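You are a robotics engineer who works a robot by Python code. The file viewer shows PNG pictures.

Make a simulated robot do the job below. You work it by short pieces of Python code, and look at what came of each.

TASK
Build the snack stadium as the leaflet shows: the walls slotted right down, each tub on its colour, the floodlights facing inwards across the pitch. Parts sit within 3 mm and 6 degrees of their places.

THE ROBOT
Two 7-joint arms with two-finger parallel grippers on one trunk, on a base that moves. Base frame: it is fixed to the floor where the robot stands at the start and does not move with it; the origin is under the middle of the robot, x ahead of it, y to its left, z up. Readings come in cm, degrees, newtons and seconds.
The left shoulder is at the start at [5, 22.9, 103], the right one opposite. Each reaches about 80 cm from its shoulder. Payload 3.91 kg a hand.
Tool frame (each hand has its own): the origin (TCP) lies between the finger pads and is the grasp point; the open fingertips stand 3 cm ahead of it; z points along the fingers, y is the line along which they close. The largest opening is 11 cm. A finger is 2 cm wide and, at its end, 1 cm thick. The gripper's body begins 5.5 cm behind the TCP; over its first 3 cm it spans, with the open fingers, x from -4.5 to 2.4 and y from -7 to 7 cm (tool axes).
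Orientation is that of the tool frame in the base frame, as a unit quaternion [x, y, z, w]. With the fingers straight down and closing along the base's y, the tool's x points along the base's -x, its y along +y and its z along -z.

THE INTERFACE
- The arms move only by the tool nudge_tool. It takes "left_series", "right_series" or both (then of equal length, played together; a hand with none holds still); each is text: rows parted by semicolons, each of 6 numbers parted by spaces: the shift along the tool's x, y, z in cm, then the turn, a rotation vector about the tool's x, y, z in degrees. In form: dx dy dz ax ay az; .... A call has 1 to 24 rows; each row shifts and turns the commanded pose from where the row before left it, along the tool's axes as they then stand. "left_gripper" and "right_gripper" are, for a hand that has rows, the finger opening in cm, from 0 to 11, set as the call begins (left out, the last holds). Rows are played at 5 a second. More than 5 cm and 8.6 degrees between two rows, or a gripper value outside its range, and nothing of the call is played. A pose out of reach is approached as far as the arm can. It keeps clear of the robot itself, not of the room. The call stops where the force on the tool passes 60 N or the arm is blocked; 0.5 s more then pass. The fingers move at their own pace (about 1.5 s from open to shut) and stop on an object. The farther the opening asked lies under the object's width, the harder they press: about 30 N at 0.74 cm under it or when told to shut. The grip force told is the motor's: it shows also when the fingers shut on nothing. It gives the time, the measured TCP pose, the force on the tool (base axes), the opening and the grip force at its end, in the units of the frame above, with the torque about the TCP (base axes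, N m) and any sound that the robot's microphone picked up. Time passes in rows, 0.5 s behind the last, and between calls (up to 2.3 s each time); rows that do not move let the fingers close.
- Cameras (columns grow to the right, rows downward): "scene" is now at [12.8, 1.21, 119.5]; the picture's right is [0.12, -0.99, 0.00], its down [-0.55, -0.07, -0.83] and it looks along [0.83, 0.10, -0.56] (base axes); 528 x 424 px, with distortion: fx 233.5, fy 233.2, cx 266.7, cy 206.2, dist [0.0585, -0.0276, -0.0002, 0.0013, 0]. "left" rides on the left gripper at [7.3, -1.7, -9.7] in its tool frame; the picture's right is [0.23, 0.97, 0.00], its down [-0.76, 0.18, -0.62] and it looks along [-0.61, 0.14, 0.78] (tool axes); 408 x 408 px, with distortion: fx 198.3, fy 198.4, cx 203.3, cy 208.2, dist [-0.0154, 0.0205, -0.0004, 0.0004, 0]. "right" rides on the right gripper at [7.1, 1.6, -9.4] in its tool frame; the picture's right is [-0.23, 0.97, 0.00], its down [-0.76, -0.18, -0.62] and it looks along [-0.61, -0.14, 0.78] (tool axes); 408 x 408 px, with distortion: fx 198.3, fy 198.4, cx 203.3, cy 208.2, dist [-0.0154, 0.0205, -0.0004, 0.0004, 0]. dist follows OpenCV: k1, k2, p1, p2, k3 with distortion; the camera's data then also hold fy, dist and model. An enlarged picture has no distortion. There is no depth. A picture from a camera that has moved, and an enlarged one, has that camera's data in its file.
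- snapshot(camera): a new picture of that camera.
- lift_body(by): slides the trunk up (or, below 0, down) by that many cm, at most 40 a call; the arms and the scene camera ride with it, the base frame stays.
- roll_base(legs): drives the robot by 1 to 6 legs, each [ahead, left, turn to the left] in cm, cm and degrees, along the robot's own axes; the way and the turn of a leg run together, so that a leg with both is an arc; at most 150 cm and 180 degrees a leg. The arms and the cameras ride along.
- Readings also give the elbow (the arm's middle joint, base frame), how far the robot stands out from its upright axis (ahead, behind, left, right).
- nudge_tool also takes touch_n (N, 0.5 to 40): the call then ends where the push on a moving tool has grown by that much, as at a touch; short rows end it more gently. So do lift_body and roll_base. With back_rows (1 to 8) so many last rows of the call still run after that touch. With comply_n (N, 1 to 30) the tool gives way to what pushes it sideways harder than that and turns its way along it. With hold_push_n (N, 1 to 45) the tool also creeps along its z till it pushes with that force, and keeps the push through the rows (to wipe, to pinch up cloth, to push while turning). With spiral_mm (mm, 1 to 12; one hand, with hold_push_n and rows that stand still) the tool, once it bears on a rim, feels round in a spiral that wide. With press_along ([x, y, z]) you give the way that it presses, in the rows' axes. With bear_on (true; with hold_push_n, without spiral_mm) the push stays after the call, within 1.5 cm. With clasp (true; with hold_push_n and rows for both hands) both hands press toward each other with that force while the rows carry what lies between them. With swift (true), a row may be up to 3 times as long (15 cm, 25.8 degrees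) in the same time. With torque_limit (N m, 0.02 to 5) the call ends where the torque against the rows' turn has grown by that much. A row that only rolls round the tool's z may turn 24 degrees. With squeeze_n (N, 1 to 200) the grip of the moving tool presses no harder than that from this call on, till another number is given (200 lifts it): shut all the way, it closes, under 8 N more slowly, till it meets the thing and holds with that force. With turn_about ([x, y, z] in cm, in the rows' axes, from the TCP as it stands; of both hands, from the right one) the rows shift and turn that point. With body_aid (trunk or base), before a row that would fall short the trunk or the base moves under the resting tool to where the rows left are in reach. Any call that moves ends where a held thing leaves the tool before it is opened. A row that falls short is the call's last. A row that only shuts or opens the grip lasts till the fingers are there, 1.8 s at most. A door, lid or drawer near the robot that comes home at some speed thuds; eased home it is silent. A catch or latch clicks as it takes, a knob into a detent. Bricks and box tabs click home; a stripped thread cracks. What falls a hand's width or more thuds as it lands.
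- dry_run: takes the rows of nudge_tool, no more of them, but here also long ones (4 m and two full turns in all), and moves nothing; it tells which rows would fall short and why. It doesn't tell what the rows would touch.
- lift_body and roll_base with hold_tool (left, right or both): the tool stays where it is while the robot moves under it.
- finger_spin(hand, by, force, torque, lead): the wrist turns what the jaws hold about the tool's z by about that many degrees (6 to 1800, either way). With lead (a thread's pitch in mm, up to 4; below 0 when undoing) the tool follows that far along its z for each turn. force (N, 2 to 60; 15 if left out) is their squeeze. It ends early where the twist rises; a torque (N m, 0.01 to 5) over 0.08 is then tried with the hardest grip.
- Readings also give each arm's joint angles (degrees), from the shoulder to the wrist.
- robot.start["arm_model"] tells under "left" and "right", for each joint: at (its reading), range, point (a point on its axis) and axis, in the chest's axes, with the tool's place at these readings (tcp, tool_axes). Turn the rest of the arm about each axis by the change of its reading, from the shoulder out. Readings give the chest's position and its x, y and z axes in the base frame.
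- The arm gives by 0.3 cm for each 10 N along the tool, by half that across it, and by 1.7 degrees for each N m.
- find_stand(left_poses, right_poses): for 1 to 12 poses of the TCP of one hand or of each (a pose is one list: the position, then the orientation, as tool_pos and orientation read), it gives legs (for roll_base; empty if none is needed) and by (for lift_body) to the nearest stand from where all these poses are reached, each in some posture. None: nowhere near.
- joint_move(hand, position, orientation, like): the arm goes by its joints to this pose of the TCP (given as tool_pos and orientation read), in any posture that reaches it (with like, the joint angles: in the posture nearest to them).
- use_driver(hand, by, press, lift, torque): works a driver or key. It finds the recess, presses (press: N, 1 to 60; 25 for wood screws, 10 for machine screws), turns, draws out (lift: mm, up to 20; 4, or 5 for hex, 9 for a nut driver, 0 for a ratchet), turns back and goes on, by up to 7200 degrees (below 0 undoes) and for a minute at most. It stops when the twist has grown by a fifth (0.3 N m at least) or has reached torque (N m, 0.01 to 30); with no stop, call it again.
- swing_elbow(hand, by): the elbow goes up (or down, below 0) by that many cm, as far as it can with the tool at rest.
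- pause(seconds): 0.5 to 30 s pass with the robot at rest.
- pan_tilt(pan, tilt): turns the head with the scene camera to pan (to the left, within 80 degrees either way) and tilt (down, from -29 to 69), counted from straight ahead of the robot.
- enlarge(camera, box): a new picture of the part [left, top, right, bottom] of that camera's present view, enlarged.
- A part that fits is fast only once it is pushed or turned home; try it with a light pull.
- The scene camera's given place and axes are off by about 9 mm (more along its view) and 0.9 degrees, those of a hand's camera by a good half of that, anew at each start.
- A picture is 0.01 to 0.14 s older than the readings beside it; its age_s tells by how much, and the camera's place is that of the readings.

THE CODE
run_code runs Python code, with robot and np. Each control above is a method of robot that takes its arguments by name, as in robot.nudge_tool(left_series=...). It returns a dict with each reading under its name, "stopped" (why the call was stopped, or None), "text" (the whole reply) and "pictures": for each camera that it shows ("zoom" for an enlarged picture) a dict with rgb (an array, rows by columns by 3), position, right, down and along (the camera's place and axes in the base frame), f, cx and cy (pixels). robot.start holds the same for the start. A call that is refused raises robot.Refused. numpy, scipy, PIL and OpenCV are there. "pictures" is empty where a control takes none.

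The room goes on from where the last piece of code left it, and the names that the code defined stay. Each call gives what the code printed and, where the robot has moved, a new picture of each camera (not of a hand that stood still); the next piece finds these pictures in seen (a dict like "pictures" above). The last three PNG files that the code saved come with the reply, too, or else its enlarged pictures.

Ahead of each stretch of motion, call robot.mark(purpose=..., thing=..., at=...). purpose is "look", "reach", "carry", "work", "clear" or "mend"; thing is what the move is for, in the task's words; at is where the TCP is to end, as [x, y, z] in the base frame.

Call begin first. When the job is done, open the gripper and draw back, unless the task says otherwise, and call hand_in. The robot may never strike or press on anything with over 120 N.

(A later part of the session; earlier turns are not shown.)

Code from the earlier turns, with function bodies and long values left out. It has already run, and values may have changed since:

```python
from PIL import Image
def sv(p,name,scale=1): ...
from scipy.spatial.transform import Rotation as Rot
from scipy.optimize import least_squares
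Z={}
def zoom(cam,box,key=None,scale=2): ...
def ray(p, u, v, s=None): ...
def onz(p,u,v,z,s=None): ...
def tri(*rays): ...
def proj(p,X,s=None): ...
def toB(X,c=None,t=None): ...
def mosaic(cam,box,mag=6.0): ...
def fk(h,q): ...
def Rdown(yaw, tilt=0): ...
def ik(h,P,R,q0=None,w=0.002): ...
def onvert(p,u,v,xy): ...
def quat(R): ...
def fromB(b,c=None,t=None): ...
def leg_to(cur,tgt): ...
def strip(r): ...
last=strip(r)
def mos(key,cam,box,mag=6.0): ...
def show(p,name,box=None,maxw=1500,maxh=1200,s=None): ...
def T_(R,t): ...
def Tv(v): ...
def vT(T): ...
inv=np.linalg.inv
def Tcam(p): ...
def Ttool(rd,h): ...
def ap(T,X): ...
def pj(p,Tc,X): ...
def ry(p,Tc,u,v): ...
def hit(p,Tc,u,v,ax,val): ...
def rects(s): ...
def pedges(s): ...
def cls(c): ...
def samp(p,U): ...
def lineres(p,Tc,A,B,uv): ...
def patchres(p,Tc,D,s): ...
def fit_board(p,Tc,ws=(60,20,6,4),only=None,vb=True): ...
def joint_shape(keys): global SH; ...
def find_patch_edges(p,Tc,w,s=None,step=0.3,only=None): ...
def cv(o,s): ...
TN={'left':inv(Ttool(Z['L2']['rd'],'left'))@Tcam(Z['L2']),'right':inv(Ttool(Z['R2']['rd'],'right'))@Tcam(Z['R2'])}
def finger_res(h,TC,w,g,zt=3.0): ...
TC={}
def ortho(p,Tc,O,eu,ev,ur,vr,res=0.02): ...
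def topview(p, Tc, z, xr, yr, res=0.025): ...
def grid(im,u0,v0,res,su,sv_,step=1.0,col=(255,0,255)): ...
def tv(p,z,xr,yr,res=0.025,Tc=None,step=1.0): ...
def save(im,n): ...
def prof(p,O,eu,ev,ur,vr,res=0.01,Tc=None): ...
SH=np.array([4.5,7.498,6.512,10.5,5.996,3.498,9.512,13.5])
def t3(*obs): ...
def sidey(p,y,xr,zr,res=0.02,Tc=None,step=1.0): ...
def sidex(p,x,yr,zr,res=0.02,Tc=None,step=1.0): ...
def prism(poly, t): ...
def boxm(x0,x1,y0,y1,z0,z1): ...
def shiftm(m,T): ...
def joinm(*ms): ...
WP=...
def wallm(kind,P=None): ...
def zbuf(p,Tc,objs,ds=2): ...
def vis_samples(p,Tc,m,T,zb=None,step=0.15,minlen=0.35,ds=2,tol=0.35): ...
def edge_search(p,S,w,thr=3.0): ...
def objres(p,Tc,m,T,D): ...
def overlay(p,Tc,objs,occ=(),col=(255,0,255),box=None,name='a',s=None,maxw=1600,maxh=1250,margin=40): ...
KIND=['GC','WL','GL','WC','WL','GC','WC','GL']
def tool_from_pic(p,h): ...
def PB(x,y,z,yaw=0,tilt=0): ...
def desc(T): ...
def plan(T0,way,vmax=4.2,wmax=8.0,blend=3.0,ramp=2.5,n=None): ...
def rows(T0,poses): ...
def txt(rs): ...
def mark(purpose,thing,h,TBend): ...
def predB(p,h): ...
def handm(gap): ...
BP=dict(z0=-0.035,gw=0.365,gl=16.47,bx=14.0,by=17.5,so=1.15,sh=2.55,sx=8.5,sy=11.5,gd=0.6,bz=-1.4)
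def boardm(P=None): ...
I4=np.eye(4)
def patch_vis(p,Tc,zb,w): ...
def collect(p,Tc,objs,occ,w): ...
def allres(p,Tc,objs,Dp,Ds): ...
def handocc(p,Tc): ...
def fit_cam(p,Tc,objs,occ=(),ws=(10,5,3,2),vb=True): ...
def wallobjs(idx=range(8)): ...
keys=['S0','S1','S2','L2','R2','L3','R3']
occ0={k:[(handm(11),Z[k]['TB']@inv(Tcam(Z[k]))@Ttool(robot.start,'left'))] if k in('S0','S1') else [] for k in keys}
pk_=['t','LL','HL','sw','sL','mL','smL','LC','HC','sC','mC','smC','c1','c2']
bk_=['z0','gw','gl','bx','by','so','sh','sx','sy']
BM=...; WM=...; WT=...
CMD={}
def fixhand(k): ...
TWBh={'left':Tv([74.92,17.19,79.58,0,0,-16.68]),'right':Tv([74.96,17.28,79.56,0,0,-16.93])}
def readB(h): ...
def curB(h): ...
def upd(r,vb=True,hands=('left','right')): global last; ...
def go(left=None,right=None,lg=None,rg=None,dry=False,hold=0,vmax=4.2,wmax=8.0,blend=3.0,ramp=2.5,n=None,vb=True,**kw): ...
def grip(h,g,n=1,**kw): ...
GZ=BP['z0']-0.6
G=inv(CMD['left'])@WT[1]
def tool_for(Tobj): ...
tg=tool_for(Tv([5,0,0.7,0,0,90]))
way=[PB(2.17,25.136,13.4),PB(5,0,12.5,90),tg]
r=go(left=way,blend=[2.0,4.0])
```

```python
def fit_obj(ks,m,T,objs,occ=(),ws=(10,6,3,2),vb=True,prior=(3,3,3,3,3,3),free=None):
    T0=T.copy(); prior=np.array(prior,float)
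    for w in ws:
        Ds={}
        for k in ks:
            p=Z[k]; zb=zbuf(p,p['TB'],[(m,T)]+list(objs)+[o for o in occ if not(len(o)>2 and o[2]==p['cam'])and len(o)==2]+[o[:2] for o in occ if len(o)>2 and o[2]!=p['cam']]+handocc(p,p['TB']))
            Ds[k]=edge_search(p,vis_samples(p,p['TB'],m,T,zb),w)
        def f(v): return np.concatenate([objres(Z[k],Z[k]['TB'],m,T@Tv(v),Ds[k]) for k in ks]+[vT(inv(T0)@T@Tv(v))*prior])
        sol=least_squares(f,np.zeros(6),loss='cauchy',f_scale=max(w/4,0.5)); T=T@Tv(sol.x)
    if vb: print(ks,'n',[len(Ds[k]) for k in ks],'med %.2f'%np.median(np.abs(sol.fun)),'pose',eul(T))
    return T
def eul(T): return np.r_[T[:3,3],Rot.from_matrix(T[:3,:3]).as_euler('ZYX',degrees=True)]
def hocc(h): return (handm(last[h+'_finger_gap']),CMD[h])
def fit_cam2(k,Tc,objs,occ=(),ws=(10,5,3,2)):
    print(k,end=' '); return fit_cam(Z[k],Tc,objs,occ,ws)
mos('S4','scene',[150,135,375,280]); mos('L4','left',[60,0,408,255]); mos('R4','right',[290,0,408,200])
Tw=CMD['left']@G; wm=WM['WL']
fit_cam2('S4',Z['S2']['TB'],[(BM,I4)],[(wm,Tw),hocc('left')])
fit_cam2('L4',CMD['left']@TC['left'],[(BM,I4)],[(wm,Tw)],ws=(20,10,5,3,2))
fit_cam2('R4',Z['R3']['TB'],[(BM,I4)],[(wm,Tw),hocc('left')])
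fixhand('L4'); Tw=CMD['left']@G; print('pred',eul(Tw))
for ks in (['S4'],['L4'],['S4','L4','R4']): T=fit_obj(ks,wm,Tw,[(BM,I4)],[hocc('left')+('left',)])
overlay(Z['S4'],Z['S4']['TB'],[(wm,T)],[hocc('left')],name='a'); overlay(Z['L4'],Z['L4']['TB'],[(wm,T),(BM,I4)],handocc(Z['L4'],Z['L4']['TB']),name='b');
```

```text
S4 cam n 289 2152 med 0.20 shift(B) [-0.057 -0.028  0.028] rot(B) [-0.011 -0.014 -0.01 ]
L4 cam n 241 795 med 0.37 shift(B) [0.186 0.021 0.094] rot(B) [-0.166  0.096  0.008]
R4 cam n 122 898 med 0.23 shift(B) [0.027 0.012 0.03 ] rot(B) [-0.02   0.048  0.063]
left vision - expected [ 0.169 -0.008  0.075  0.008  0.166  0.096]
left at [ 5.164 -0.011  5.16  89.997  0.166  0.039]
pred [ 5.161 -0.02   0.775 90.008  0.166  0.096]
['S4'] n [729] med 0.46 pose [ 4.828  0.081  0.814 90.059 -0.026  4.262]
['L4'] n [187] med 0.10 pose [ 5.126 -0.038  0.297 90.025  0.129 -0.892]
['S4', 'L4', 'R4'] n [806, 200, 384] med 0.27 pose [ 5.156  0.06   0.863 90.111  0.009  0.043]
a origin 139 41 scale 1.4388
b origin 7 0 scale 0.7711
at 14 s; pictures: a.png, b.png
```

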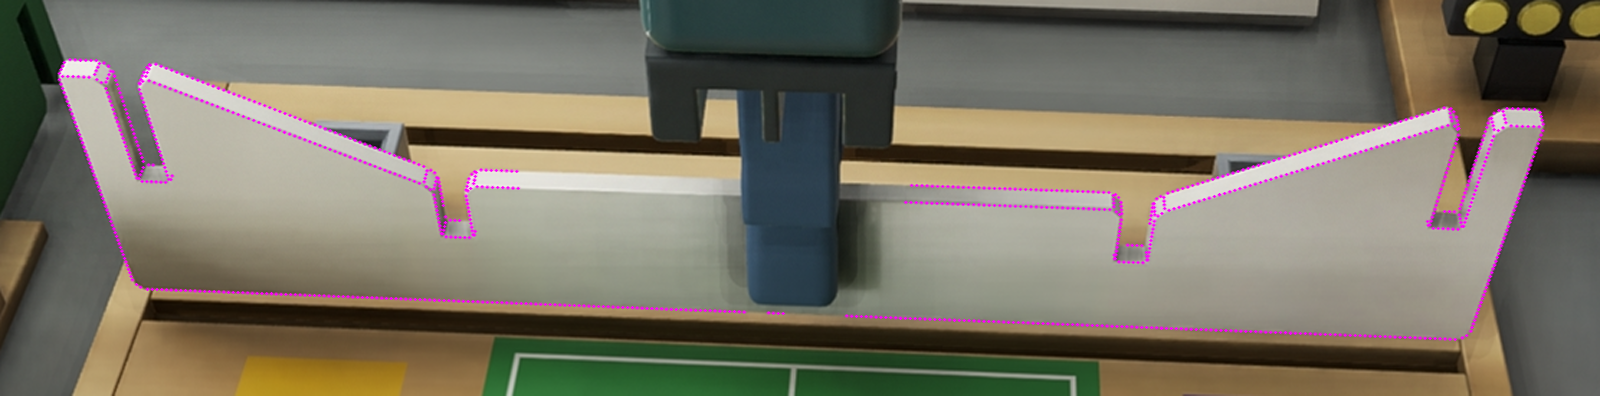

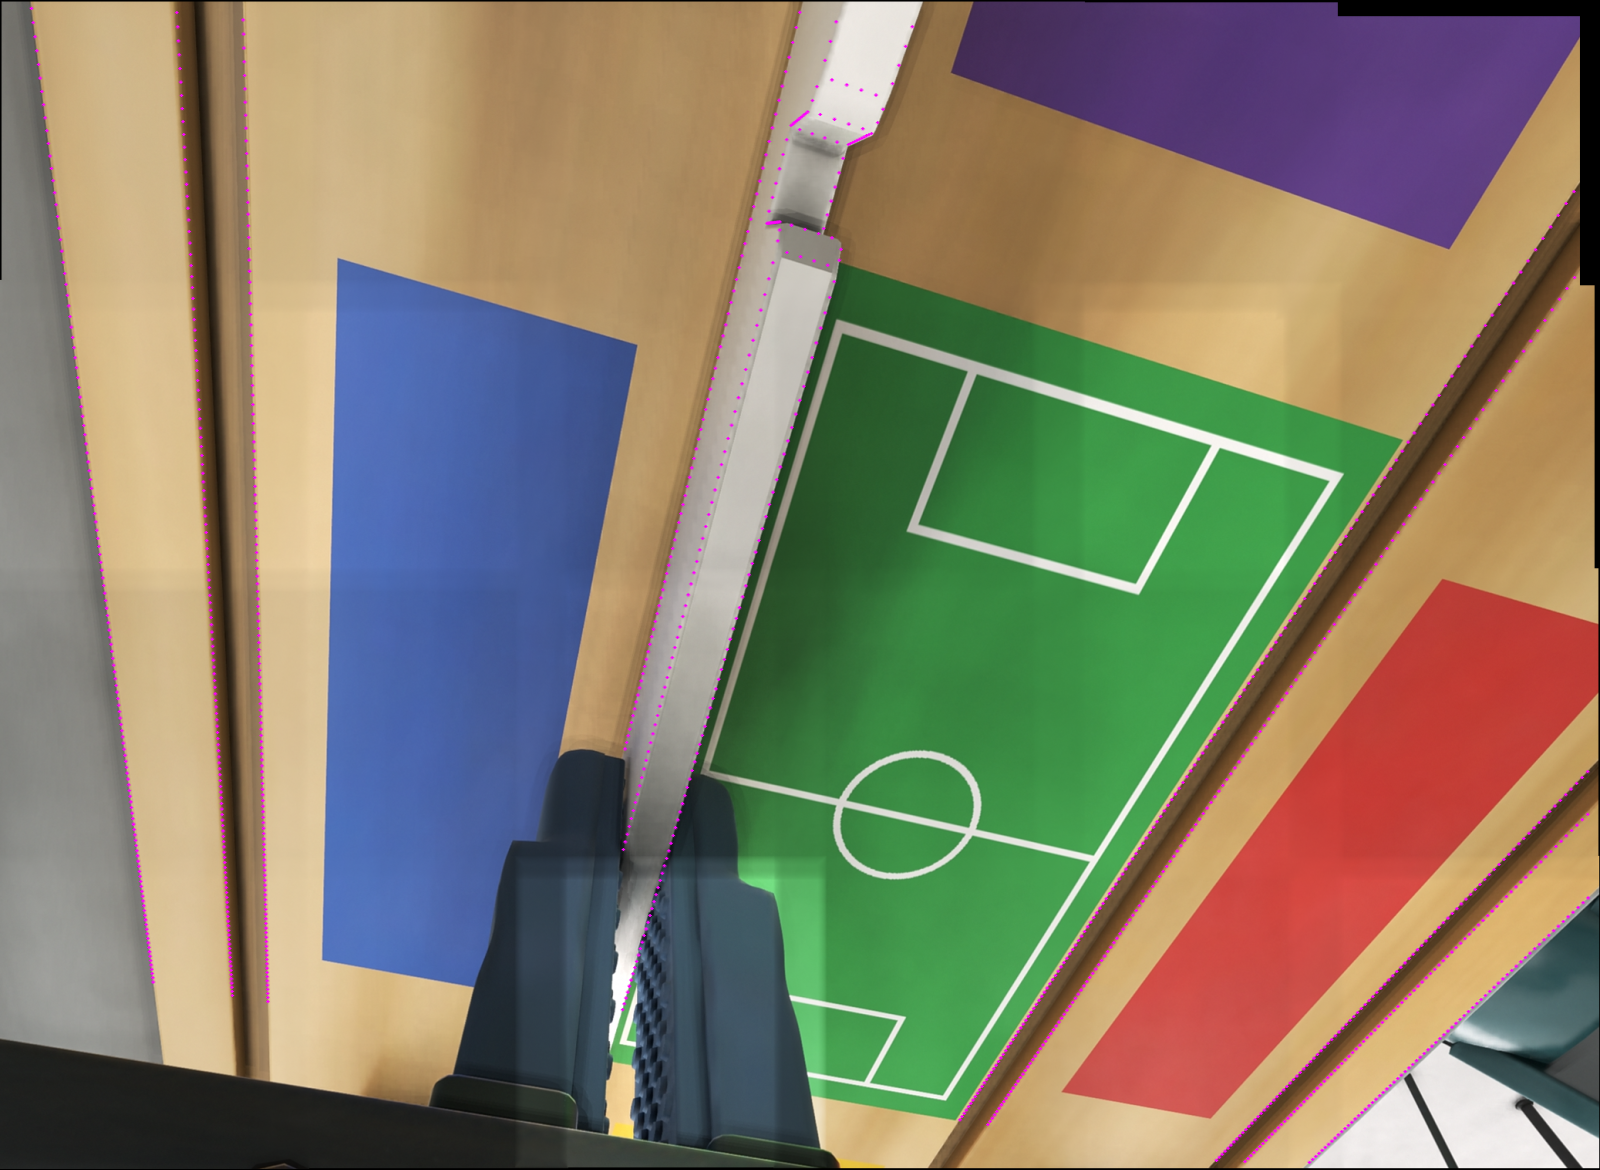

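```python
def fit_obj(ks,m,T,objs,occ=(),starts=12,spread=(0.12,0.12,0.12,0.3,0.15,0.15),ws=(5,3,2),vb=True,prior=(1,1,1,2,2,2),seed=0):
    T0=T.copy(); prior=np.array(prior,float); rng=np.random.default_rng(seed); S={}
    for k in ks:
        p=Z[k]; oc=[o[:2] for o in occ if len(o)==2 or o[2]!=p['cam']]
        zb=zbuf(p,p['TB'],[(m,T)]+list(objs)+oc+handocc(p,p['TB'])); s=vis_samples(p,p['TB'],m,T,zb,step=0.15 if p['cam']=='scene' else 0.08)
        if len(s)==0: continue
        # remember the model points of the samples
        i=s[:,0].astype(int); A=m['E'][i,0];B=m['E'][i,1]; Tl=inv(T)@p['TB']; o=Tl[:3,3]
        d=np.c_[(s[:,1]-p['cx'])/p['f'],(s[:,2]-p['cy'])/p['f'],np.ones(len(s))]@Tl[:3,:3].T; e=B-A
        n=np.cross(d,np.cross(e,d)); t=((o-A)*n).sum(1)/(e*n).sum(1); S[k]=(s,A+e*t[:,None])
    def search(T,w):
        Ds={}
        for k,(s,X) in S.items():
            s=s.copy(); s[:,1:3]=pj(Z[k],Z[k]['TB'],ap(T,X)); Ds[k]=edge_search(Z[k],s,w*(1 if Z[k]['cam']=='scene' else 1.5))
        return Ds
    res=[]
    for it in range(starts):
        T=T0@Tv(rng.normal(size=6)*spread*(it>0))
        for w in ws:
            Ds=search(T,w)
            def f(v): return np.concatenate([objres(Z[k],Z[k]['TB'],m,T@Tv(v),Ds[k])*(1 if Z[k]['cam']=='scene' else 0.7) for k in Ds]+[vT(inv(T0)@T@Tv(v))*prior])
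            sol=least_squares(f,np.zeros(6),loss='cauchy',f_scale=max(w/4,0.5),max_nfev=12); T=T@Tv(sol.x)
        Ds=search(T,2); sc=[]
        for k,D in Ds.items():
            if len(D)==0: sc.append(0); continue
            e=objres(Z[k],Z[k]['TB'],m,T,np.c_[D[:,:3],np.full(len(D),12)]); sc.append(np.sum(np.exp(-0.5*(e/1.0)**2)*np.sqrt(np.minimum(D[:,3],40))))
        res.append((sum(sc),T,sc))
    res.sort(key=lambda r:-r[0])
    if vb:
        for r in res[:3 if vb is True else vb]: print('  ',ks,round(r[0]),np.round(r[2]),eul(r[1]))
    return res[0][1]
for ks in (['S4'],['L4'],['S4','R4'],['S4','L4','R4']): T=fit_obj(ks,wm,Tw,[(BM,I4)],[hocc('left')+('left',)])
im=overlay(Z['L4'],Z['L4']['TB'],[(wm,T),(BM,I4)],handocc(Z['L4'],Z['L4']['TB']),name='b',box=(700,0,1400,1400));
overlay(Z['R4'],Z['R4']['TB'],[(wm,T)],[hocc('left')],name='a');
```

```text
['S4'] 3670 [3670.] [ 5.171  0.068  0.85  90.06   0.043 -0.039]
   ['S4'] 3668 [3668.] [ 5.172  0.067  0.851 90.077  0.033 -0.055]
   ['S4'] 3668 [3668.] [ 5.173  0.066  0.851 90.087  0.027 -0.054]
   ['L4'] 1704 [1704.] [ 5.123  0.013  0.267 90.054  0.486 -0.889]
   ['L4'] 1617 [1617.] [ 5.164 -0.072  0.827 90.138  1.306 -0.042]
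   ['L4'] 1592 [1592.] [ 5.099 -0.236 -0.094 89.997  0.267 -1.41 ]
   ['S4', 'R4'] 7576 [3645. 3931.] [ 5.156  0.065  0.858 90.117 -0.008  0.134]
   ['S4', 'R4'] 7576 [3644. 3932.] [ 5.156  0.065  0.858 90.118 -0.009  0.134]
   ['S4', 'R4'] 7576 [3644. 3932.] [ 5.156  0.064  0.858 90.118 -0.009  0.134]
   ['S4', 'L4', 'R4'] 8853 [3625. 1388. 3841.] [ 5.157  0.055  0.864 90.103  0.025  0.021]
   ['S4', 'L4', 'R4'] 8852 [3625. 1387. 3840.] [ 5.157  0.055  0.864 90.103  0.025  0.021]
   ['S4', 'L4', 'R4'] 8842 [3636. 1368. 3838.] [ 5.157  0.058  0.864 90.105  0.019  0.026]
b origin 700 0 scale 0.8929
a origin 143 705 scale 2.8169
at 14 s; pictures: b.png, a.png
```

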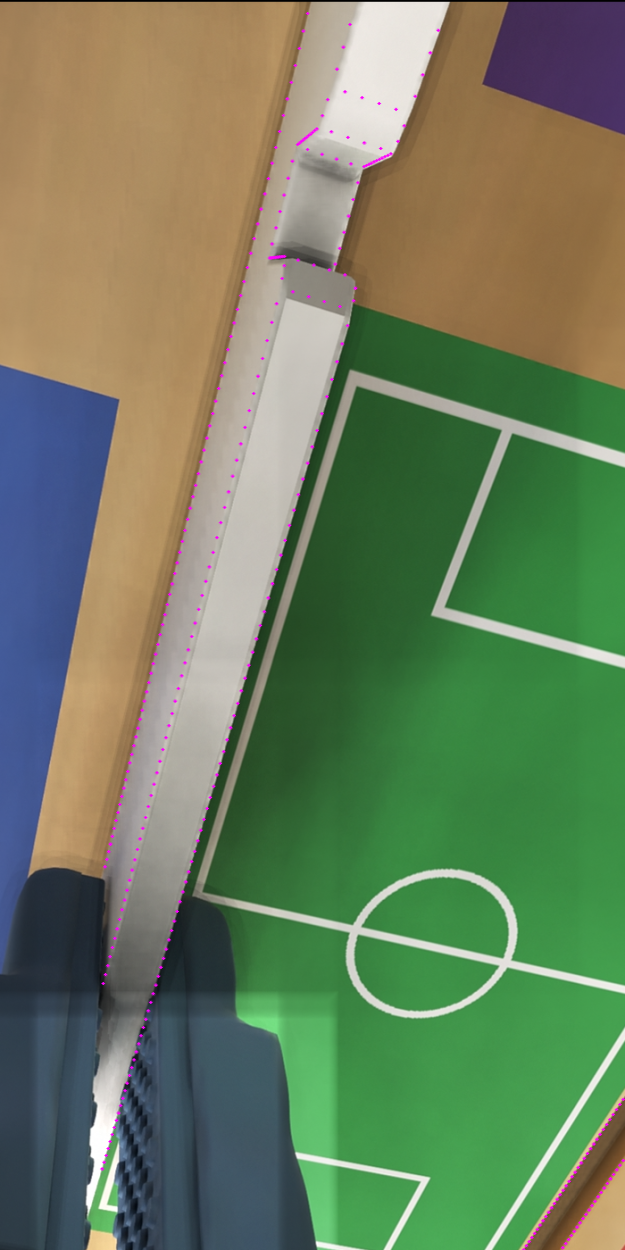

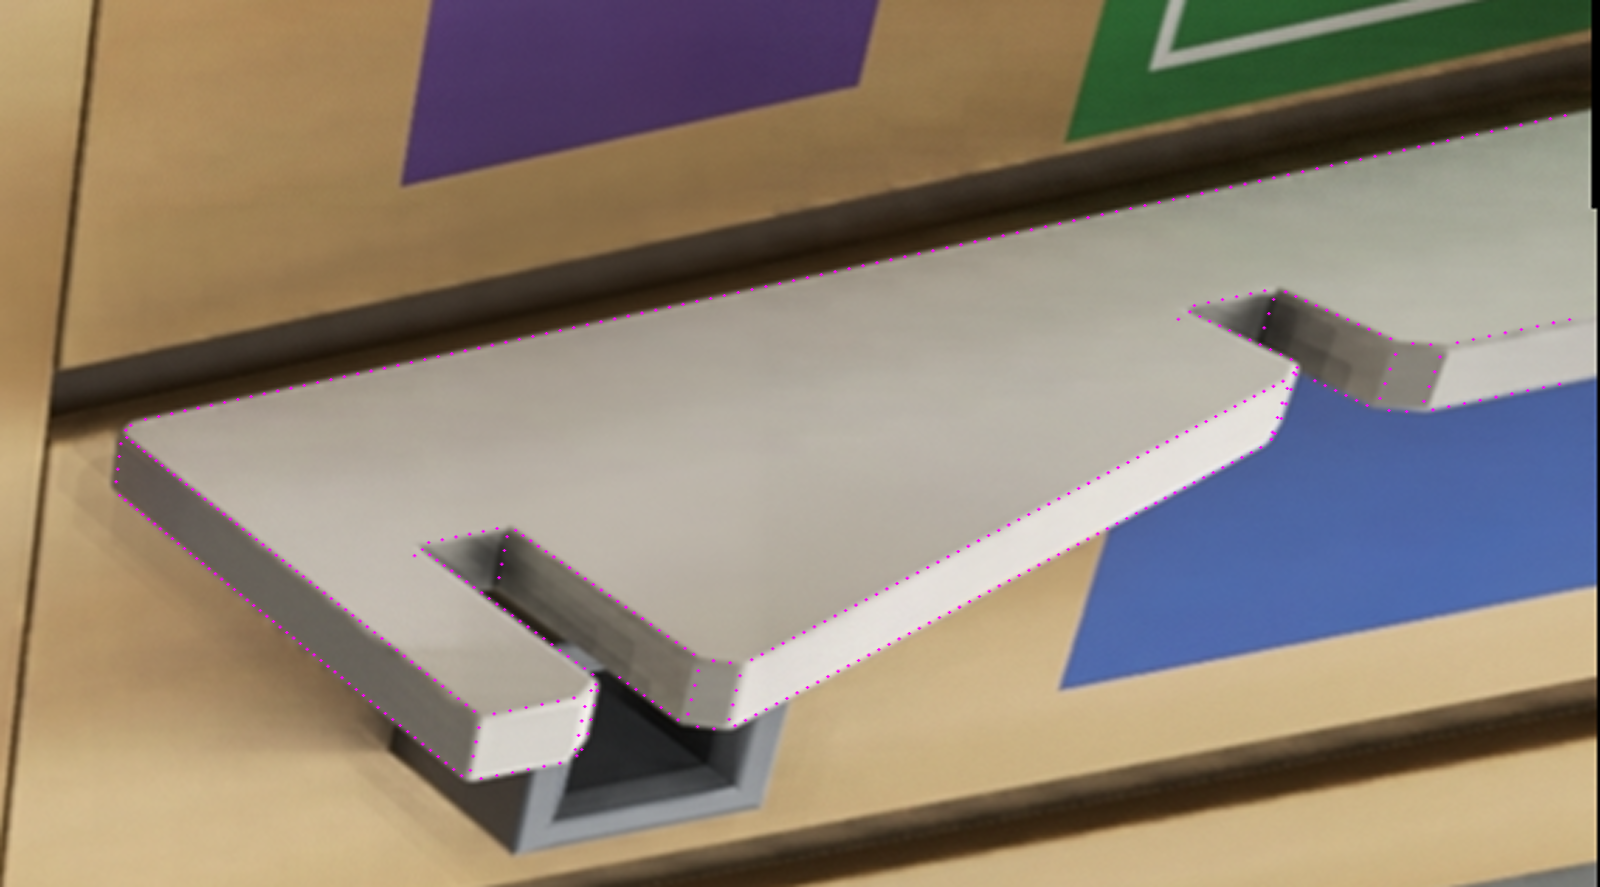

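```python
G=inv(CMD['left'])@T; print(eul(G))
way=[tool_for(Tv([5,0,0.45,0,0,90])),tool_for(Tv([5,0,GZ-0.2,0,0,90]))]
mark('carry','first white long wall into its groove','left',way[-1])
z0=readB('left')
r=go(left=way,vmax=0.25,blend=0.15,ramp=1.5,touch_n=5)
print(desc(readB('left'))-desc(z0))
```

```text
[ -0.079   0.004   4.295 179.894   0.141 179.981]
t 16.7 stopped: stopped in row 9 (left hand): the force on the tool changed by as much as was asked; the commanded pose now lies on the row's line, as far along as the tool got
  left read B [ 4.927  0.036  3.64  90.007  0.092  0.068] F [-1.1, 0.0, 0.2] M [0.03, 0.04, -0.04] gap 0.54 30.3 q [99.2, 18.1, -103.5, 89.9, -81.0, 79.4, -19.6]
  >> ["stopped in row 9 (left hand): the force on the tool changed by as much as was asked; the commanded pose now lies on the row's line, as far along as the tool got"]
  !! pose from readings left 0.22
[-0.166 -0.144 -1.41  -0.    -0.092 -0.068]
at 17 s; pictures: scene, left
```

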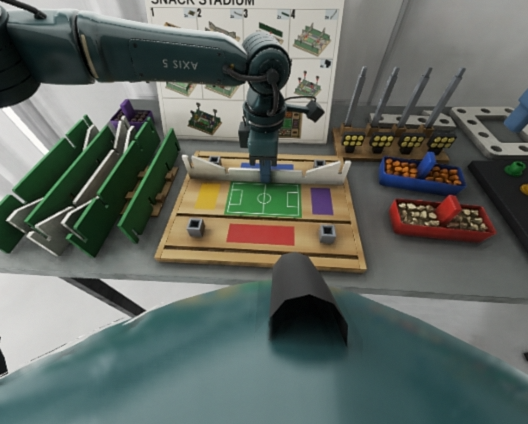

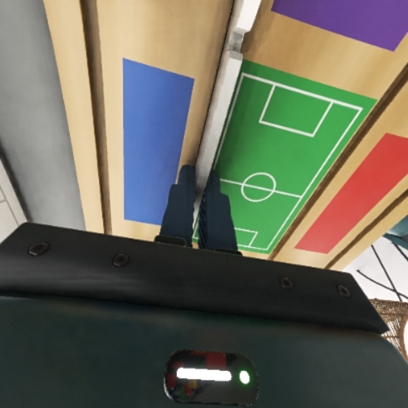

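```python
cnt=[4]; CAM={'scene':Z['S4']['TB']}
PLACED=[]
def statics(): return [(BM,I4)]+PLACED
BOX={'scene':[150,135,375,280],'left':[60,0,408,255],'right':[290,0,408,200]}
def survey(cams,occ=(),boxes={},extra=(),mag={}):
    cnt[0]+=1; ks=[]
    for c in cams:
        k=c[0].upper()+str(cnt[0]); mos(k,c,boxes.get(c,BOX[c]),mag.get(c,6.0)); ks.append(k)
        T0=CAM['scene'] if c=='scene' else CMD[c]@TC[c]
        T=fit_cam2(k,T0,statics()+list(extra),[o[:2] for o in occ if len(o)==2 or o[2]!=c],ws=(10,5,3,2) if c=='scene' else (20,10,5,3,2))
        if c=='scene': CAM['scene']=T
        else: fixhand(k)
    return ks
def hoccs(): return [hocc(h)+(h,) for h in('left','right')]
ks=survey(['scene','left','right'],[(wm,CMD['left']@G)]+hoccs())
T=fit_obj([ks[0],ks[2]],wm,CMD['left']@G,statics(),hoccs(),starts=6)
show(Z[ks[0]],'a')
```

```text
S5 cam n 306 2250 med 0.21 shift(B) [-0.016 -0.005 -0.004] rot(B) [ 0.003 -0.015 -0.   ]
L5 cam n 222 645 med 0.46 shift(B) [ 0.021 -0.073  0.076] rot(B) [-0.011 -0.01  -0.044]
left vision - expected [ 0.028 -0.074  0.075 -0.044  0.011 -0.01 ]
left at [ 4.955 -0.038  3.715 89.963  0.103  0.058]
R5 cam n 127 924 med 0.24 shift(B) [0.007 0.    0.018] rot(B) [0.004 0.033 0.05 ]
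right vision - expected [0.002 0.008 0.014 0.05  0.033 0.004]
right at [ -3.075 -33.202  22.015   0.221   0.084   0.245]
   ['S5', 'R5'] 5661 [2707. 2954.] [ 4.943  0.049 -0.589 90.074 -0.104  0.113]
   ['S5', 'R5'] 5661 [2707. 2954.] [ 4.943  0.049 -0.589 90.075 -0.104  0.113]
   ['S5', 'R5'] 5661 [2707. 2954.] [ 4.944  0.049 -0.59  90.074 -0.105  0.111]
a origin 0 0 scale 1.1152
at 17 s; pictures: a.png
```

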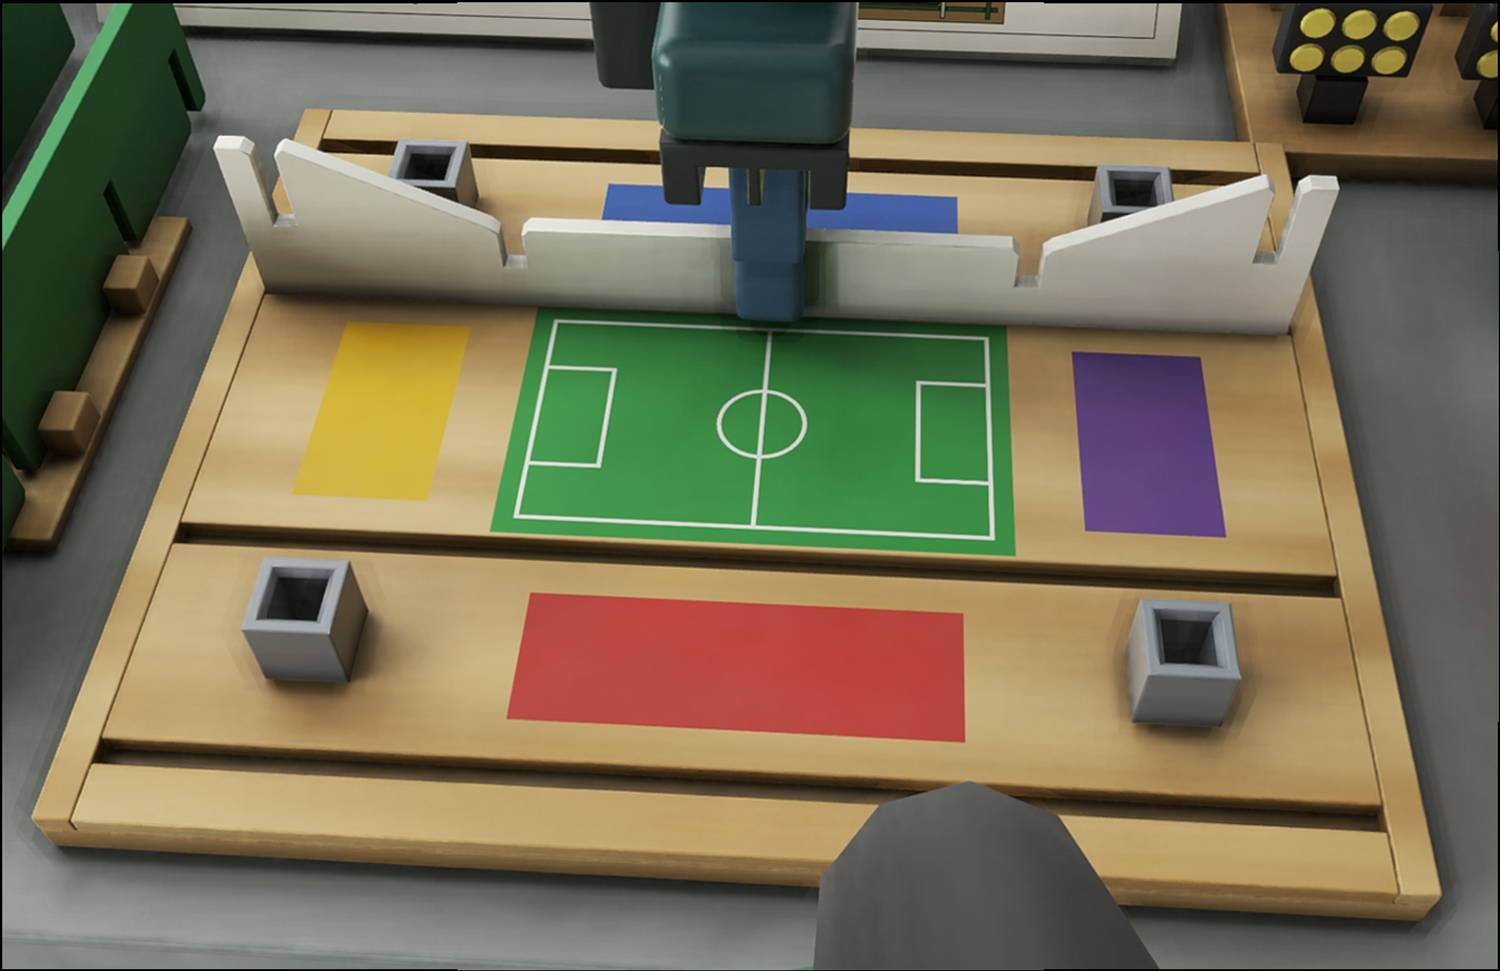

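```python
PLACED.append((wm,Tv([4.95,0.04,GZ,0,0,90])))
INRACK=[0,2,3,4,5,6,7]
def above(T,dz): T=T.copy(); T[2,3]+=dz; return T
def atz(T,z): T=T.copy(); T[2,3]=z; return T
mark('clear','first white long wall','left',CMD['left'])
grip('left',1.5)
tg=PB(2.17,34.135,9.8)
mark('reach','second white long wall','left',tg)
r=go(left=[atz(CMD['left'],11.5),PB(2.17,34.135,11.5),tg],blend=[2.5,1.5])
ks=survey(['left'],extra=wallobjs(INRACK),boxes={'left':[0,0,408,255]})
```

```text
t 17.2 stopped: None
  left read B [ 4.927  0.036  3.63  90.007  0.092  0.068] F [-0.4, 0.8, -0.2] M [-0.01, -0.01, -0.03] gap 1.5 0.0 q [99.2, 18.1, -103.5, 89.9, -81.0, 79.4, -19.6]
t 20.8 stopped: None
  left read B [ 2.072 34.266  9.56  -0.455 -0.017 -0.113] F [-0.1, 0.0, 0.2] M [-0.02, 0.0, 0.02] gap 1.5 0.0 q [104.7, 70.3, -98.3, 101.5, -84.1, 94.3, -148.7]
L6 cam n 0 2435 med 0.35 shift(B) [-0.087  0.042 -0.14 ] rot(B) [-0.001 -0.207 -0.319]
left vision - expected [-0.044  0.001 -0.113 -0.319 -0.207 -0.   ]
left at [ 2.126 34.136  9.687 -0.319 -0.207 -0.   ]
at 21 s; pictures: scene, left, 303_zoom.png, 304_zoom.png, 305_zoom.png
```

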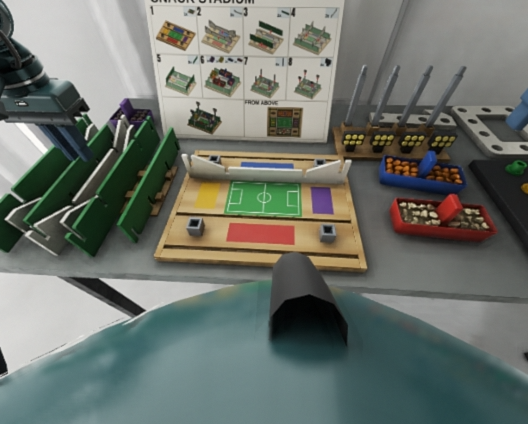

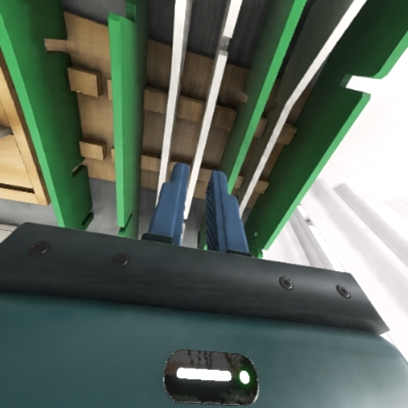

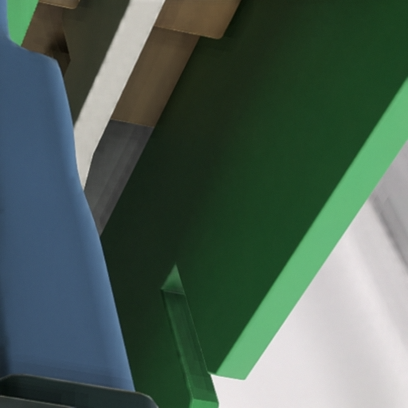

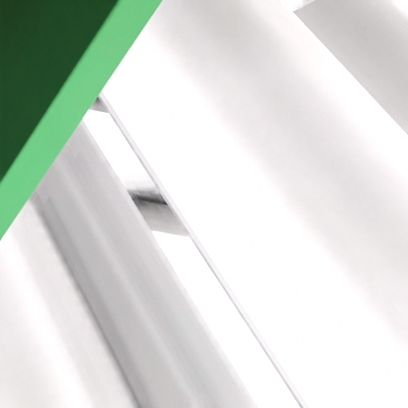

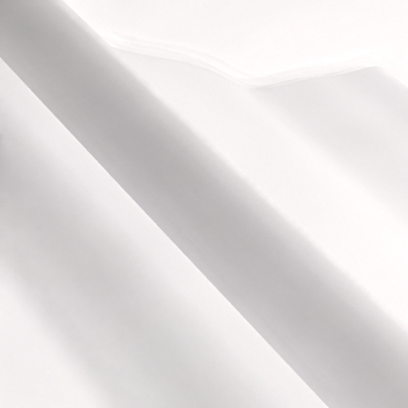

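```python
def pick_wall(i,name,zg):
    global G,wm
    tg=PB(WT[i][0,3],WT[i][1,3],zg); mark('reach',name,'left',tg)
    r=go(left=[tg],vmax=1.2,touch_n=3)
    if r['stopped']: return False
    r=grip('left',0); wm=WM[KIND[i]]; G=inv(CMD['left'])@WT[i]; INRACK.remove(i)
    return 0.4<r['left_finger_gap']<0.7
def measure_wall(cams=('scene','left','right'),use=('S','R'),starts=10,**kw):
    global G
    ks=survey(cams,[(wm,CMD['left']@G)]+hoccs(),**kw); print('pred',eul(CMD['left']@G))
    T=fit_obj([k for k in ks if k[0] in use],wm,CMD['left']@G,statics(),hoccs(),starts=starts)
    G=inv(CMD['left'])@T; print('G',eul(G))
    overlay(Z[ks[0]],Z[ks[0]]['TB'],[(wm,T)],statics()+[hocc('left')],name='a',maxw=1400,maxh=900)
    return ks,T
if pick_wall(4,'second white long wall',3.4):
    tg=tool_for(Tv([-5,0,0.7,0,0,90])); mark('carry','second white long wall','left',tg)
    r=go(left=[atz(CMD['left'],13.4),PB(-5,0,12.5,90),tg],blend=[2.0,4.0])
    ks,T=measure_wall()
```

```text
t 23.9 stopped: None
  left read B [ 2.083 34.019  3.29   0.128 -0.13  -0.097] F [0.2, -0.2, 0.1] M [0.02, -0.02, 0.0] gap 1.5 0.1 q [100.1, 70.6, -103.9, 102.6, -87.7, 84.8, -147.8]
t 24.6 stopped: None
  left read B [ 2.09  34.032  3.29   0.128 -0.113  0.016] F [0.1, 0.1, 0.9] M [0.02, 0.03, 0.03] gap 0.53 29.9 q [100.1, 70.6, -103.9, 102.6, -87.7, 84.9, -147.8]
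t 28.5 stopped: None
  left read B [-4.843  0.031  4.88  89.939  0.252  0.045] F [0.3, 0.7, -0.4] M [0.03, 0.01, -0.01] gap 0.49 29.7 q [104.4, 22.1, -104.2, 112.0, -80.6, 77.0, -2.2]
S7 cam n 188 2313 med 0.31 shift(B) [ 0.006 -0.013  0.05 ] rot(B) [ 0.018 -0.001  0.008]
L7 cam n 100 505 med 0.34 shift(B) [ 0.327  0.03  -0.087] rot(B) [-0.269  0.449  0.114]
left vision - expected [ 0.236 -0.019 -0.11   0.115  0.269  0.45 ]
left at [-4.77  -0.019  4.975 90.116  0.268  0.37 ]
R7 cam n 108 1118 med 0.30 shift(B) [-0.087  0.04  -0.084] rot(B) [-0.008 -0.161 -0.018]
right vision - expected [-0.057  0.036 -0.062 -0.018 -0.161 -0.009]
right at [ -3.132 -33.166  21.953   0.203  -0.077   0.237]
pred [-4.798 -0.04   0.591 90.115  0.269  0.45 ]
   ['S7', 'R7'] 5735 [3142. 2593.] [-4.786  0.085  0.716 90.041  0.224  0.085]
   ['S7', 'R7'] 5734 [3168. 2565.] [-4.786  0.083  0.713 90.043  0.255  0.065]
   ['S7', 'R7'] 5728 [3148. 2580.] [-4.786  0.084  0.717 90.04   0.231  0.084]
G [  -0.124   -0.011    4.259 -179.925    0.044  179.714]
a origin 38 272 scale 1.1024
at 29 s; pictures: scene, left, a.png
```

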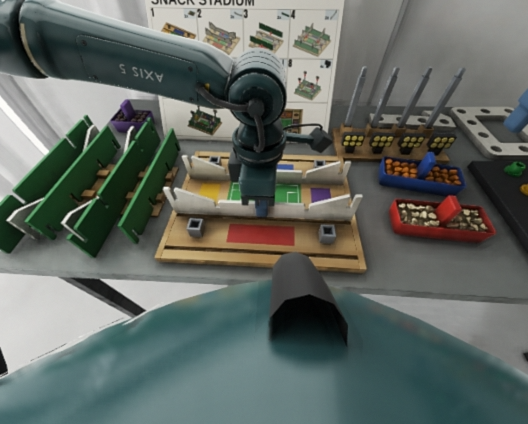

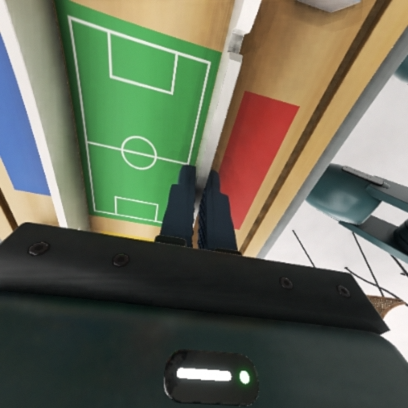

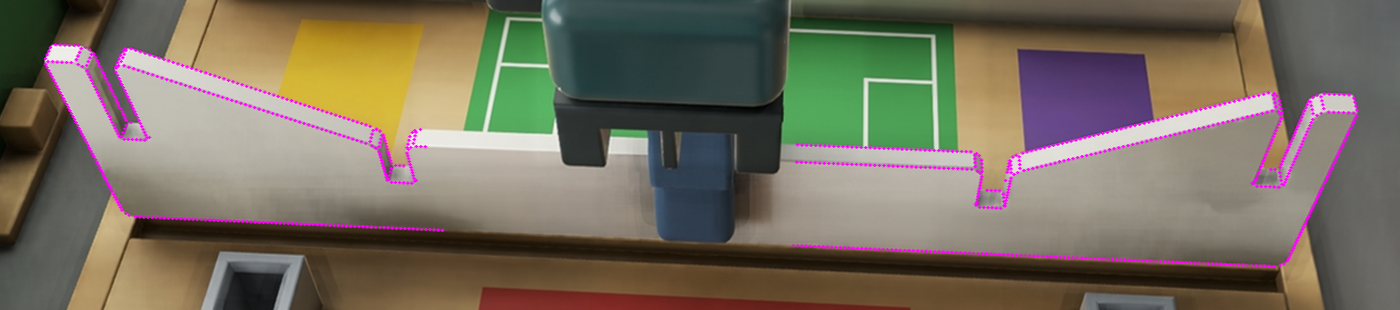

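```python
def insert_wall(x,y,yaw,zfrom,zto,name,touch=5,vmax=0.25,**kw):
    way=[tool_for(Tv([x,y,zfrom,0,0,yaw])),tool_for(Tv([x,y,zto,0,0,yaw]))]
    mark('carry',name,'left',way[-1]); z0=readB('left'); c0_=CMD['left'].copy()
    r=go(left=way,vmax=vmax,blend=0.15,ramp=1.5,touch_n=touch,**kw)
    print('moved',desc(readB('left'))-desc(z0))
    if r['stopped']: CMD['left']=atz(way[-1],c0_[2,3]+readB('left')[2,3]-z0[2,3])
    print('wall est',eul(CMD['left']@G)); return r
r=insert_wall(-4.99,0,90,0.4,GZ-0.2,'second white long wall into its groove')
ks,T=measure_wall(starts=6)
```

```text
t 31.1 stopped: stopped in row 8 (left hand): the force on the tool changed by as much as was asked; the commanded pose now lies on the row's line, as far along as the tool got
  left read B [-5.016  0.052  3.78  90.007  0.     0.   ] F [0.5, 0.1, -1.0] M [-0.1, 0.02, -0.02] gap 0.49 30.3 q [103.1, 21.4, -105.2, 112.1, -82.2, 76.1, -1.3]
  >> ["stopped in row 8 (left hand): the force on the tool changed by as much as was asked; the commanded pose now lies on the row's line, as far along as the tool got"]
  !! pose from readings left 0.4
moved [-0.173  0.021 -1.1    0.068 -0.252 -0.045]
wall est [-4.99   0.    -0.384 90.     0.     0.   ]
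S8 cam n 199 2208 med 0.32 shift(B) [ 0.004 -0.006 -0.   ] rot(B) [0.01  0.007 0.001]
L8 cam n 97 473 med 0.25 shift(B) [-0.068 -0.068 -0.032] rot(B) [ 0.234 -0.507 -0.053]
left vision - expected [ 0.025 -0.027 -0.014 -0.052 -0.234 -0.507]
left at [-4.955 -0.147  3.861 90.023 -0.189 -0.221]
R8 cam n 112 1114 med 0.29 shift(B) [ 0.003 -0.035  0.049] rot(B) [ 0.023  0.052 -0.011]
right vision - expected [-0.007 -0.033  0.042 -0.011  0.052  0.023]
right at [ -3.139 -33.199  21.994   0.192  -0.026   0.26 ]
pred [-4.928 -0.009 -0.397 89.948 -0.234 -0.507]
   ['S8', 'R8'] 5074 [2636. 2439.] [-4.983 -0.008 -0.565 90.014 -0.092  0.08 ]
   ['S8', 'R8'] 5071 [2633. 2438.] [-4.983 -0.008 -0.565 90.013 -0.091  0.078]
   ['S8', 'R8'] 4938 [2618. 2320.] [-4.987 -0.    -0.554 90.024 -0.1    0.07 ]
G [  -0.124    0.045    4.426 -179.991   -0.098 -179.698]
a origin 55 305 scale 1.1254
at 31 s; pictures: scene, left, a.png
```

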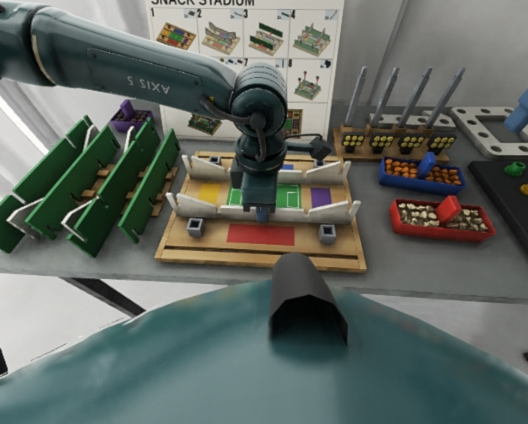

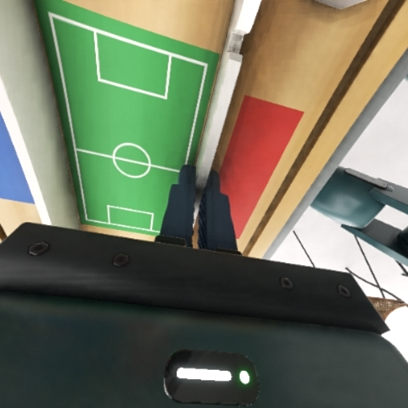

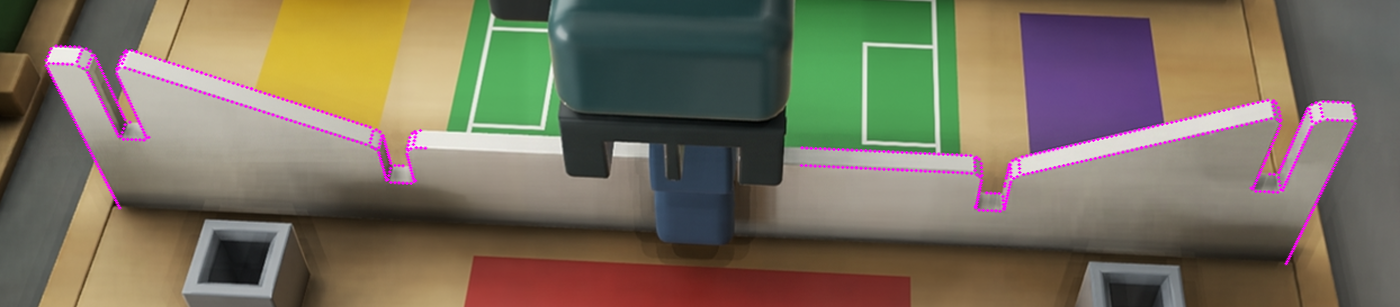

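```python
def blank(): Image.new('RGB',(8,8)).save('a.png')
def next_wall(i,name,zpre=10.5,ztrav=12.0,g=1.6):
    mark('clear','wall just set','left',CMD['left']); grip('left',g)
    tg=PB(WT[i][0,3],WT[i][1,3],zpre); mark('reach',name,'left',tg)
    r=go(left=[atz(CMD['left'],ztrav),atz(tg,ztrav),tg],blend=[2.0,1.5])
    ks=survey(['left'],extra=wallobjs(INRACK),boxes={'left':[0,0,408,255]})
    p=Z[ks[0]]; overlay(p,p['TB'],wallobjs(INRACK),handocc(p,p['TB']),maxw=900,maxh=600)
PLACED.append((wm,Tv([-4.985,0,GZ,0,0,90])))
next_wall(2,'first green long wall')
```

```text
t 31.6 stopped: None
  left read B [-5.026  0.05   3.77  90.007  0.     0.   ] F [0.1, -0.2, 0.5] M [0.01, -0.01, 0.01] gap 1.59 0.1 q [103.1, 21.4, -105.2, 112.1, -82.2, 76.1, -1.4]
t 35.2 stopped: None
  left read B [ 1.993 28.188 10.4   -0.002  0.21  -0.147] F [0.6, 0.3, -0.6] M [-0.04, 0.02, 0.02] gap 1.59 0.1 q [102.9, 64.6, -95.7, 106.0, -83.0, 94.2, -137.9]
L9 cam n 22 2601 med 0.30 shift(B) [-0.298  0.032 -0.064] rot(B) [-0.026 -0.031  0.114]
left vision - expected [-0.296  0.042 -0.061  0.114 -0.031 -0.026]
left at [ 1.872 28.172 10.439  0.114 -0.031 -0.026]
a origin 664 0 scale 0.3955
at 35 s; pictures: scene, left, a.png
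```

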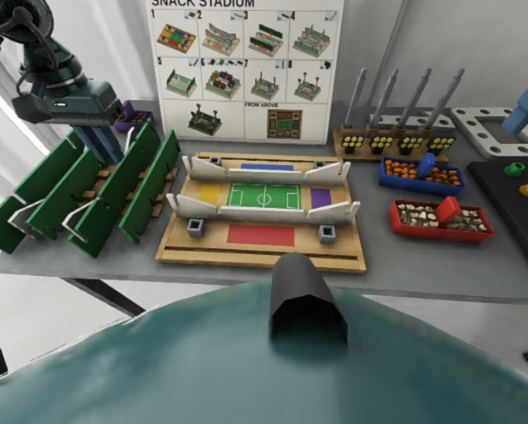

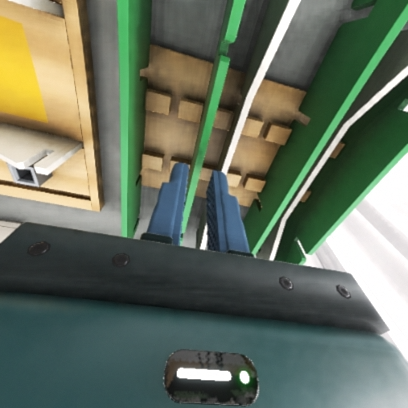

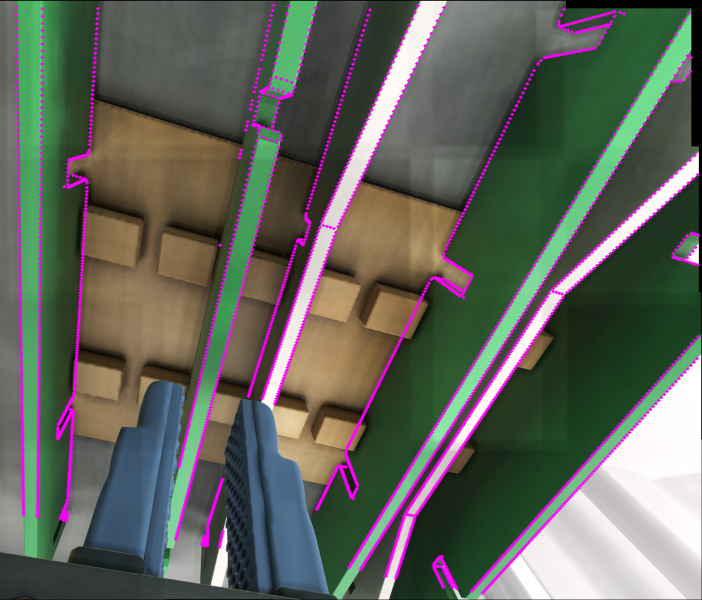

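```python
def handeye(h,ks):
    TNs=np.array([vT(inv(TN[h])@inv(Ttool(Z[k]['rd'],h))@Tcam(Z[k])) for k in ks]); print('TN dev mean',TNs.mean(0),'sd',TNs.std(0))
    for name,src in (('cam',lambda k:tool_from_pic(Z[k],h)),('read',lambda k:Ttool(Z[k]['rd'],h))):
        def f(x):
            return np.concatenate([vT(inv(src(k)@Tv(x[:6]))@TWBh[h]@Tv(x[6:])@Z[k]['TB']@inv(TC[h]))*[1,1,1,.5,.5,.5] for k in ks]+[x[:6]*0.1])
        s=least_squares(f,np.zeros(12)); print(name,'tool offset',s.x[:6],'TWB',s.x[6:]); print(s.fun[:-6].reshape(-1,6).round(2))
handeye('left',['L2','L3','L4','L5','L6','L7','L8','L9'])
if pick_wall(2,'first green long wall',5.9):
    tg=tool_for(Tv([11.85,0,0.7,0,0,90])); mark('carry','first green long wall','left',tg)
    r=go(left=[atz(CMD['left'],15.5),PB(11.85,0,15.0,90),tg],blend=[2.0,3.5])
    ks,T=measure_wall(boxes={'scene':[150,120,375,280]})
```

```text
TN dev mean [-0.037  0.002 -0.069 -0.042 -0.028 -0.004] sd [0.059 0.091 0.078 0.081 0.063 0.063]
cam tool offset [ 0.003  0.078 -0.026 -0.052 -0.003  0.126] TWB [-0.079  0.079  0.029 -0.056  0.04  -0.2  ]
[[ 0.03 -0.01 -0.06  0.05 -0.03  0.  ]
 [-0.01  0.01  0.03 -0.02 -0.01  0.07]
 [ 0.02 -0.04 -0.02  0.03 -0.01  0.  ]
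 [-0.01 -0.01  0.07 -0.02  0.02 -0.03]
 [ 0.04 -0.01 -0.09  0.02 -0.   -0.01]
 [-0.01  0.02  0.13 -0.19  0.05 -0.03]
 [ 0.    0.04 -0.08  0.12 -0.01 -0.02]
 [-0.06  0.01  0.02  0.01 -0.02  0.01]]
read tool offset [ 0.106 -0.025  0.017 -0.101 -0.063 -0.172] TWB [-0.04   0.024 -0.093  0.022  0.089  0.114]
[[-0.02  0.   -0.01  0.04  0.03 -0.  ]
 [-0.01  0.05  0.1  -0.03  0.04  0.02]
 [ 0.05 -0.01 -0.03  0.05  0.01  0.03]
 [-0.06  0.03  0.01  0.01  0.03  0.05]
 [-0.07 -0.08 -0.06 -0.02 -0.02 -0.04]
 [-0.07 -0.02 -0.03 -0.16  0.03 -0.06]
 [ 0.08 -0.   -0.01  0.12 -0.07  0.02]
 [ 0.1   0.03  0.03 -0.02 -0.04 -0.03]]
t 37.7 stopped: None
  left read B [ 2.189 28.09   5.68  -0.002  0.21  -0.147] F [-0.8, 0.1, -0.3] M [0.02, 0.03, 0.0] gap 1.59 0.0 q [97.4, 64.6, -97.5, 106.3, -87.1, 88.3, -137.8]
t 38.2 stopped: None
  left read B [ 2.199 28.093  5.68  -0.002  0.21  -0.147] F [0.4, -0.2, 0.2] M [-0.01, -0.03, -0.01] gap 0.53 30.1 q [97.4, 64.6, -97.5, 106.3, -87.1, 88.3, -137.8]
t 42.0 stopped: None
  left read B [12.089  0.104  7.58  89.686 -0.228  0.116] F [-0.5, 0.3, -1.1] M [0.0, 0.0, 0.01] gap 0.53 30.3 q [100.2, 11.5, -101.3, 68.5, -77.2, 85.3, -34.2]
S10 cam n 219 3133 med 0.45 shift(B) [0.002 0.02  0.061] rot(B) [-0.013  0.01  -0.033]
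L10 cam n 140 1022 med 0.72 shift(B) [ 0.274 -0.102 -0.079] rot(B) [ 0.298  0.269 -0.219]
left vision - expected [ 0.256 -0.046 -0.035 -0.219 -0.297  0.27 ]
left at [12.103 -0.046  7.55  89.777 -0.298  0.242]
R10 cam n 88 1154 med 0.30 shift(B) [-0.039  0.011 -0.   ] rot(B) [-0.007 -0.054 -0.041]
right vision - expected [-0.029  0.004  0.007 -0.041 -0.054 -0.007]
right at [ -3.168 -33.195  22.001   0.152  -0.08    0.253]
pred [12.074 -0.01   0.666 89.781 -0.297  0.27 ]
   ['S10', 'R10'] 7060 [4613. 2448.] [12.106  0.006  0.892 89.837 -0.165 -0.071]
   ['S10', 'R10'] 7058 [4617. 2441.] [12.104  0.006  0.893 89.838 -0.168 -0.058]
   ['S10', 'R10'] 7057 [4617. 2440.] [12.104  0.006  0.893 89.838 -0.168 -0.059]
G [ -0.018  -0.031   6.658 179.941  -0.133 179.688]
a origin 198 7 scale 1.3725
at 42 s; pictures: scene, left, a.png
```

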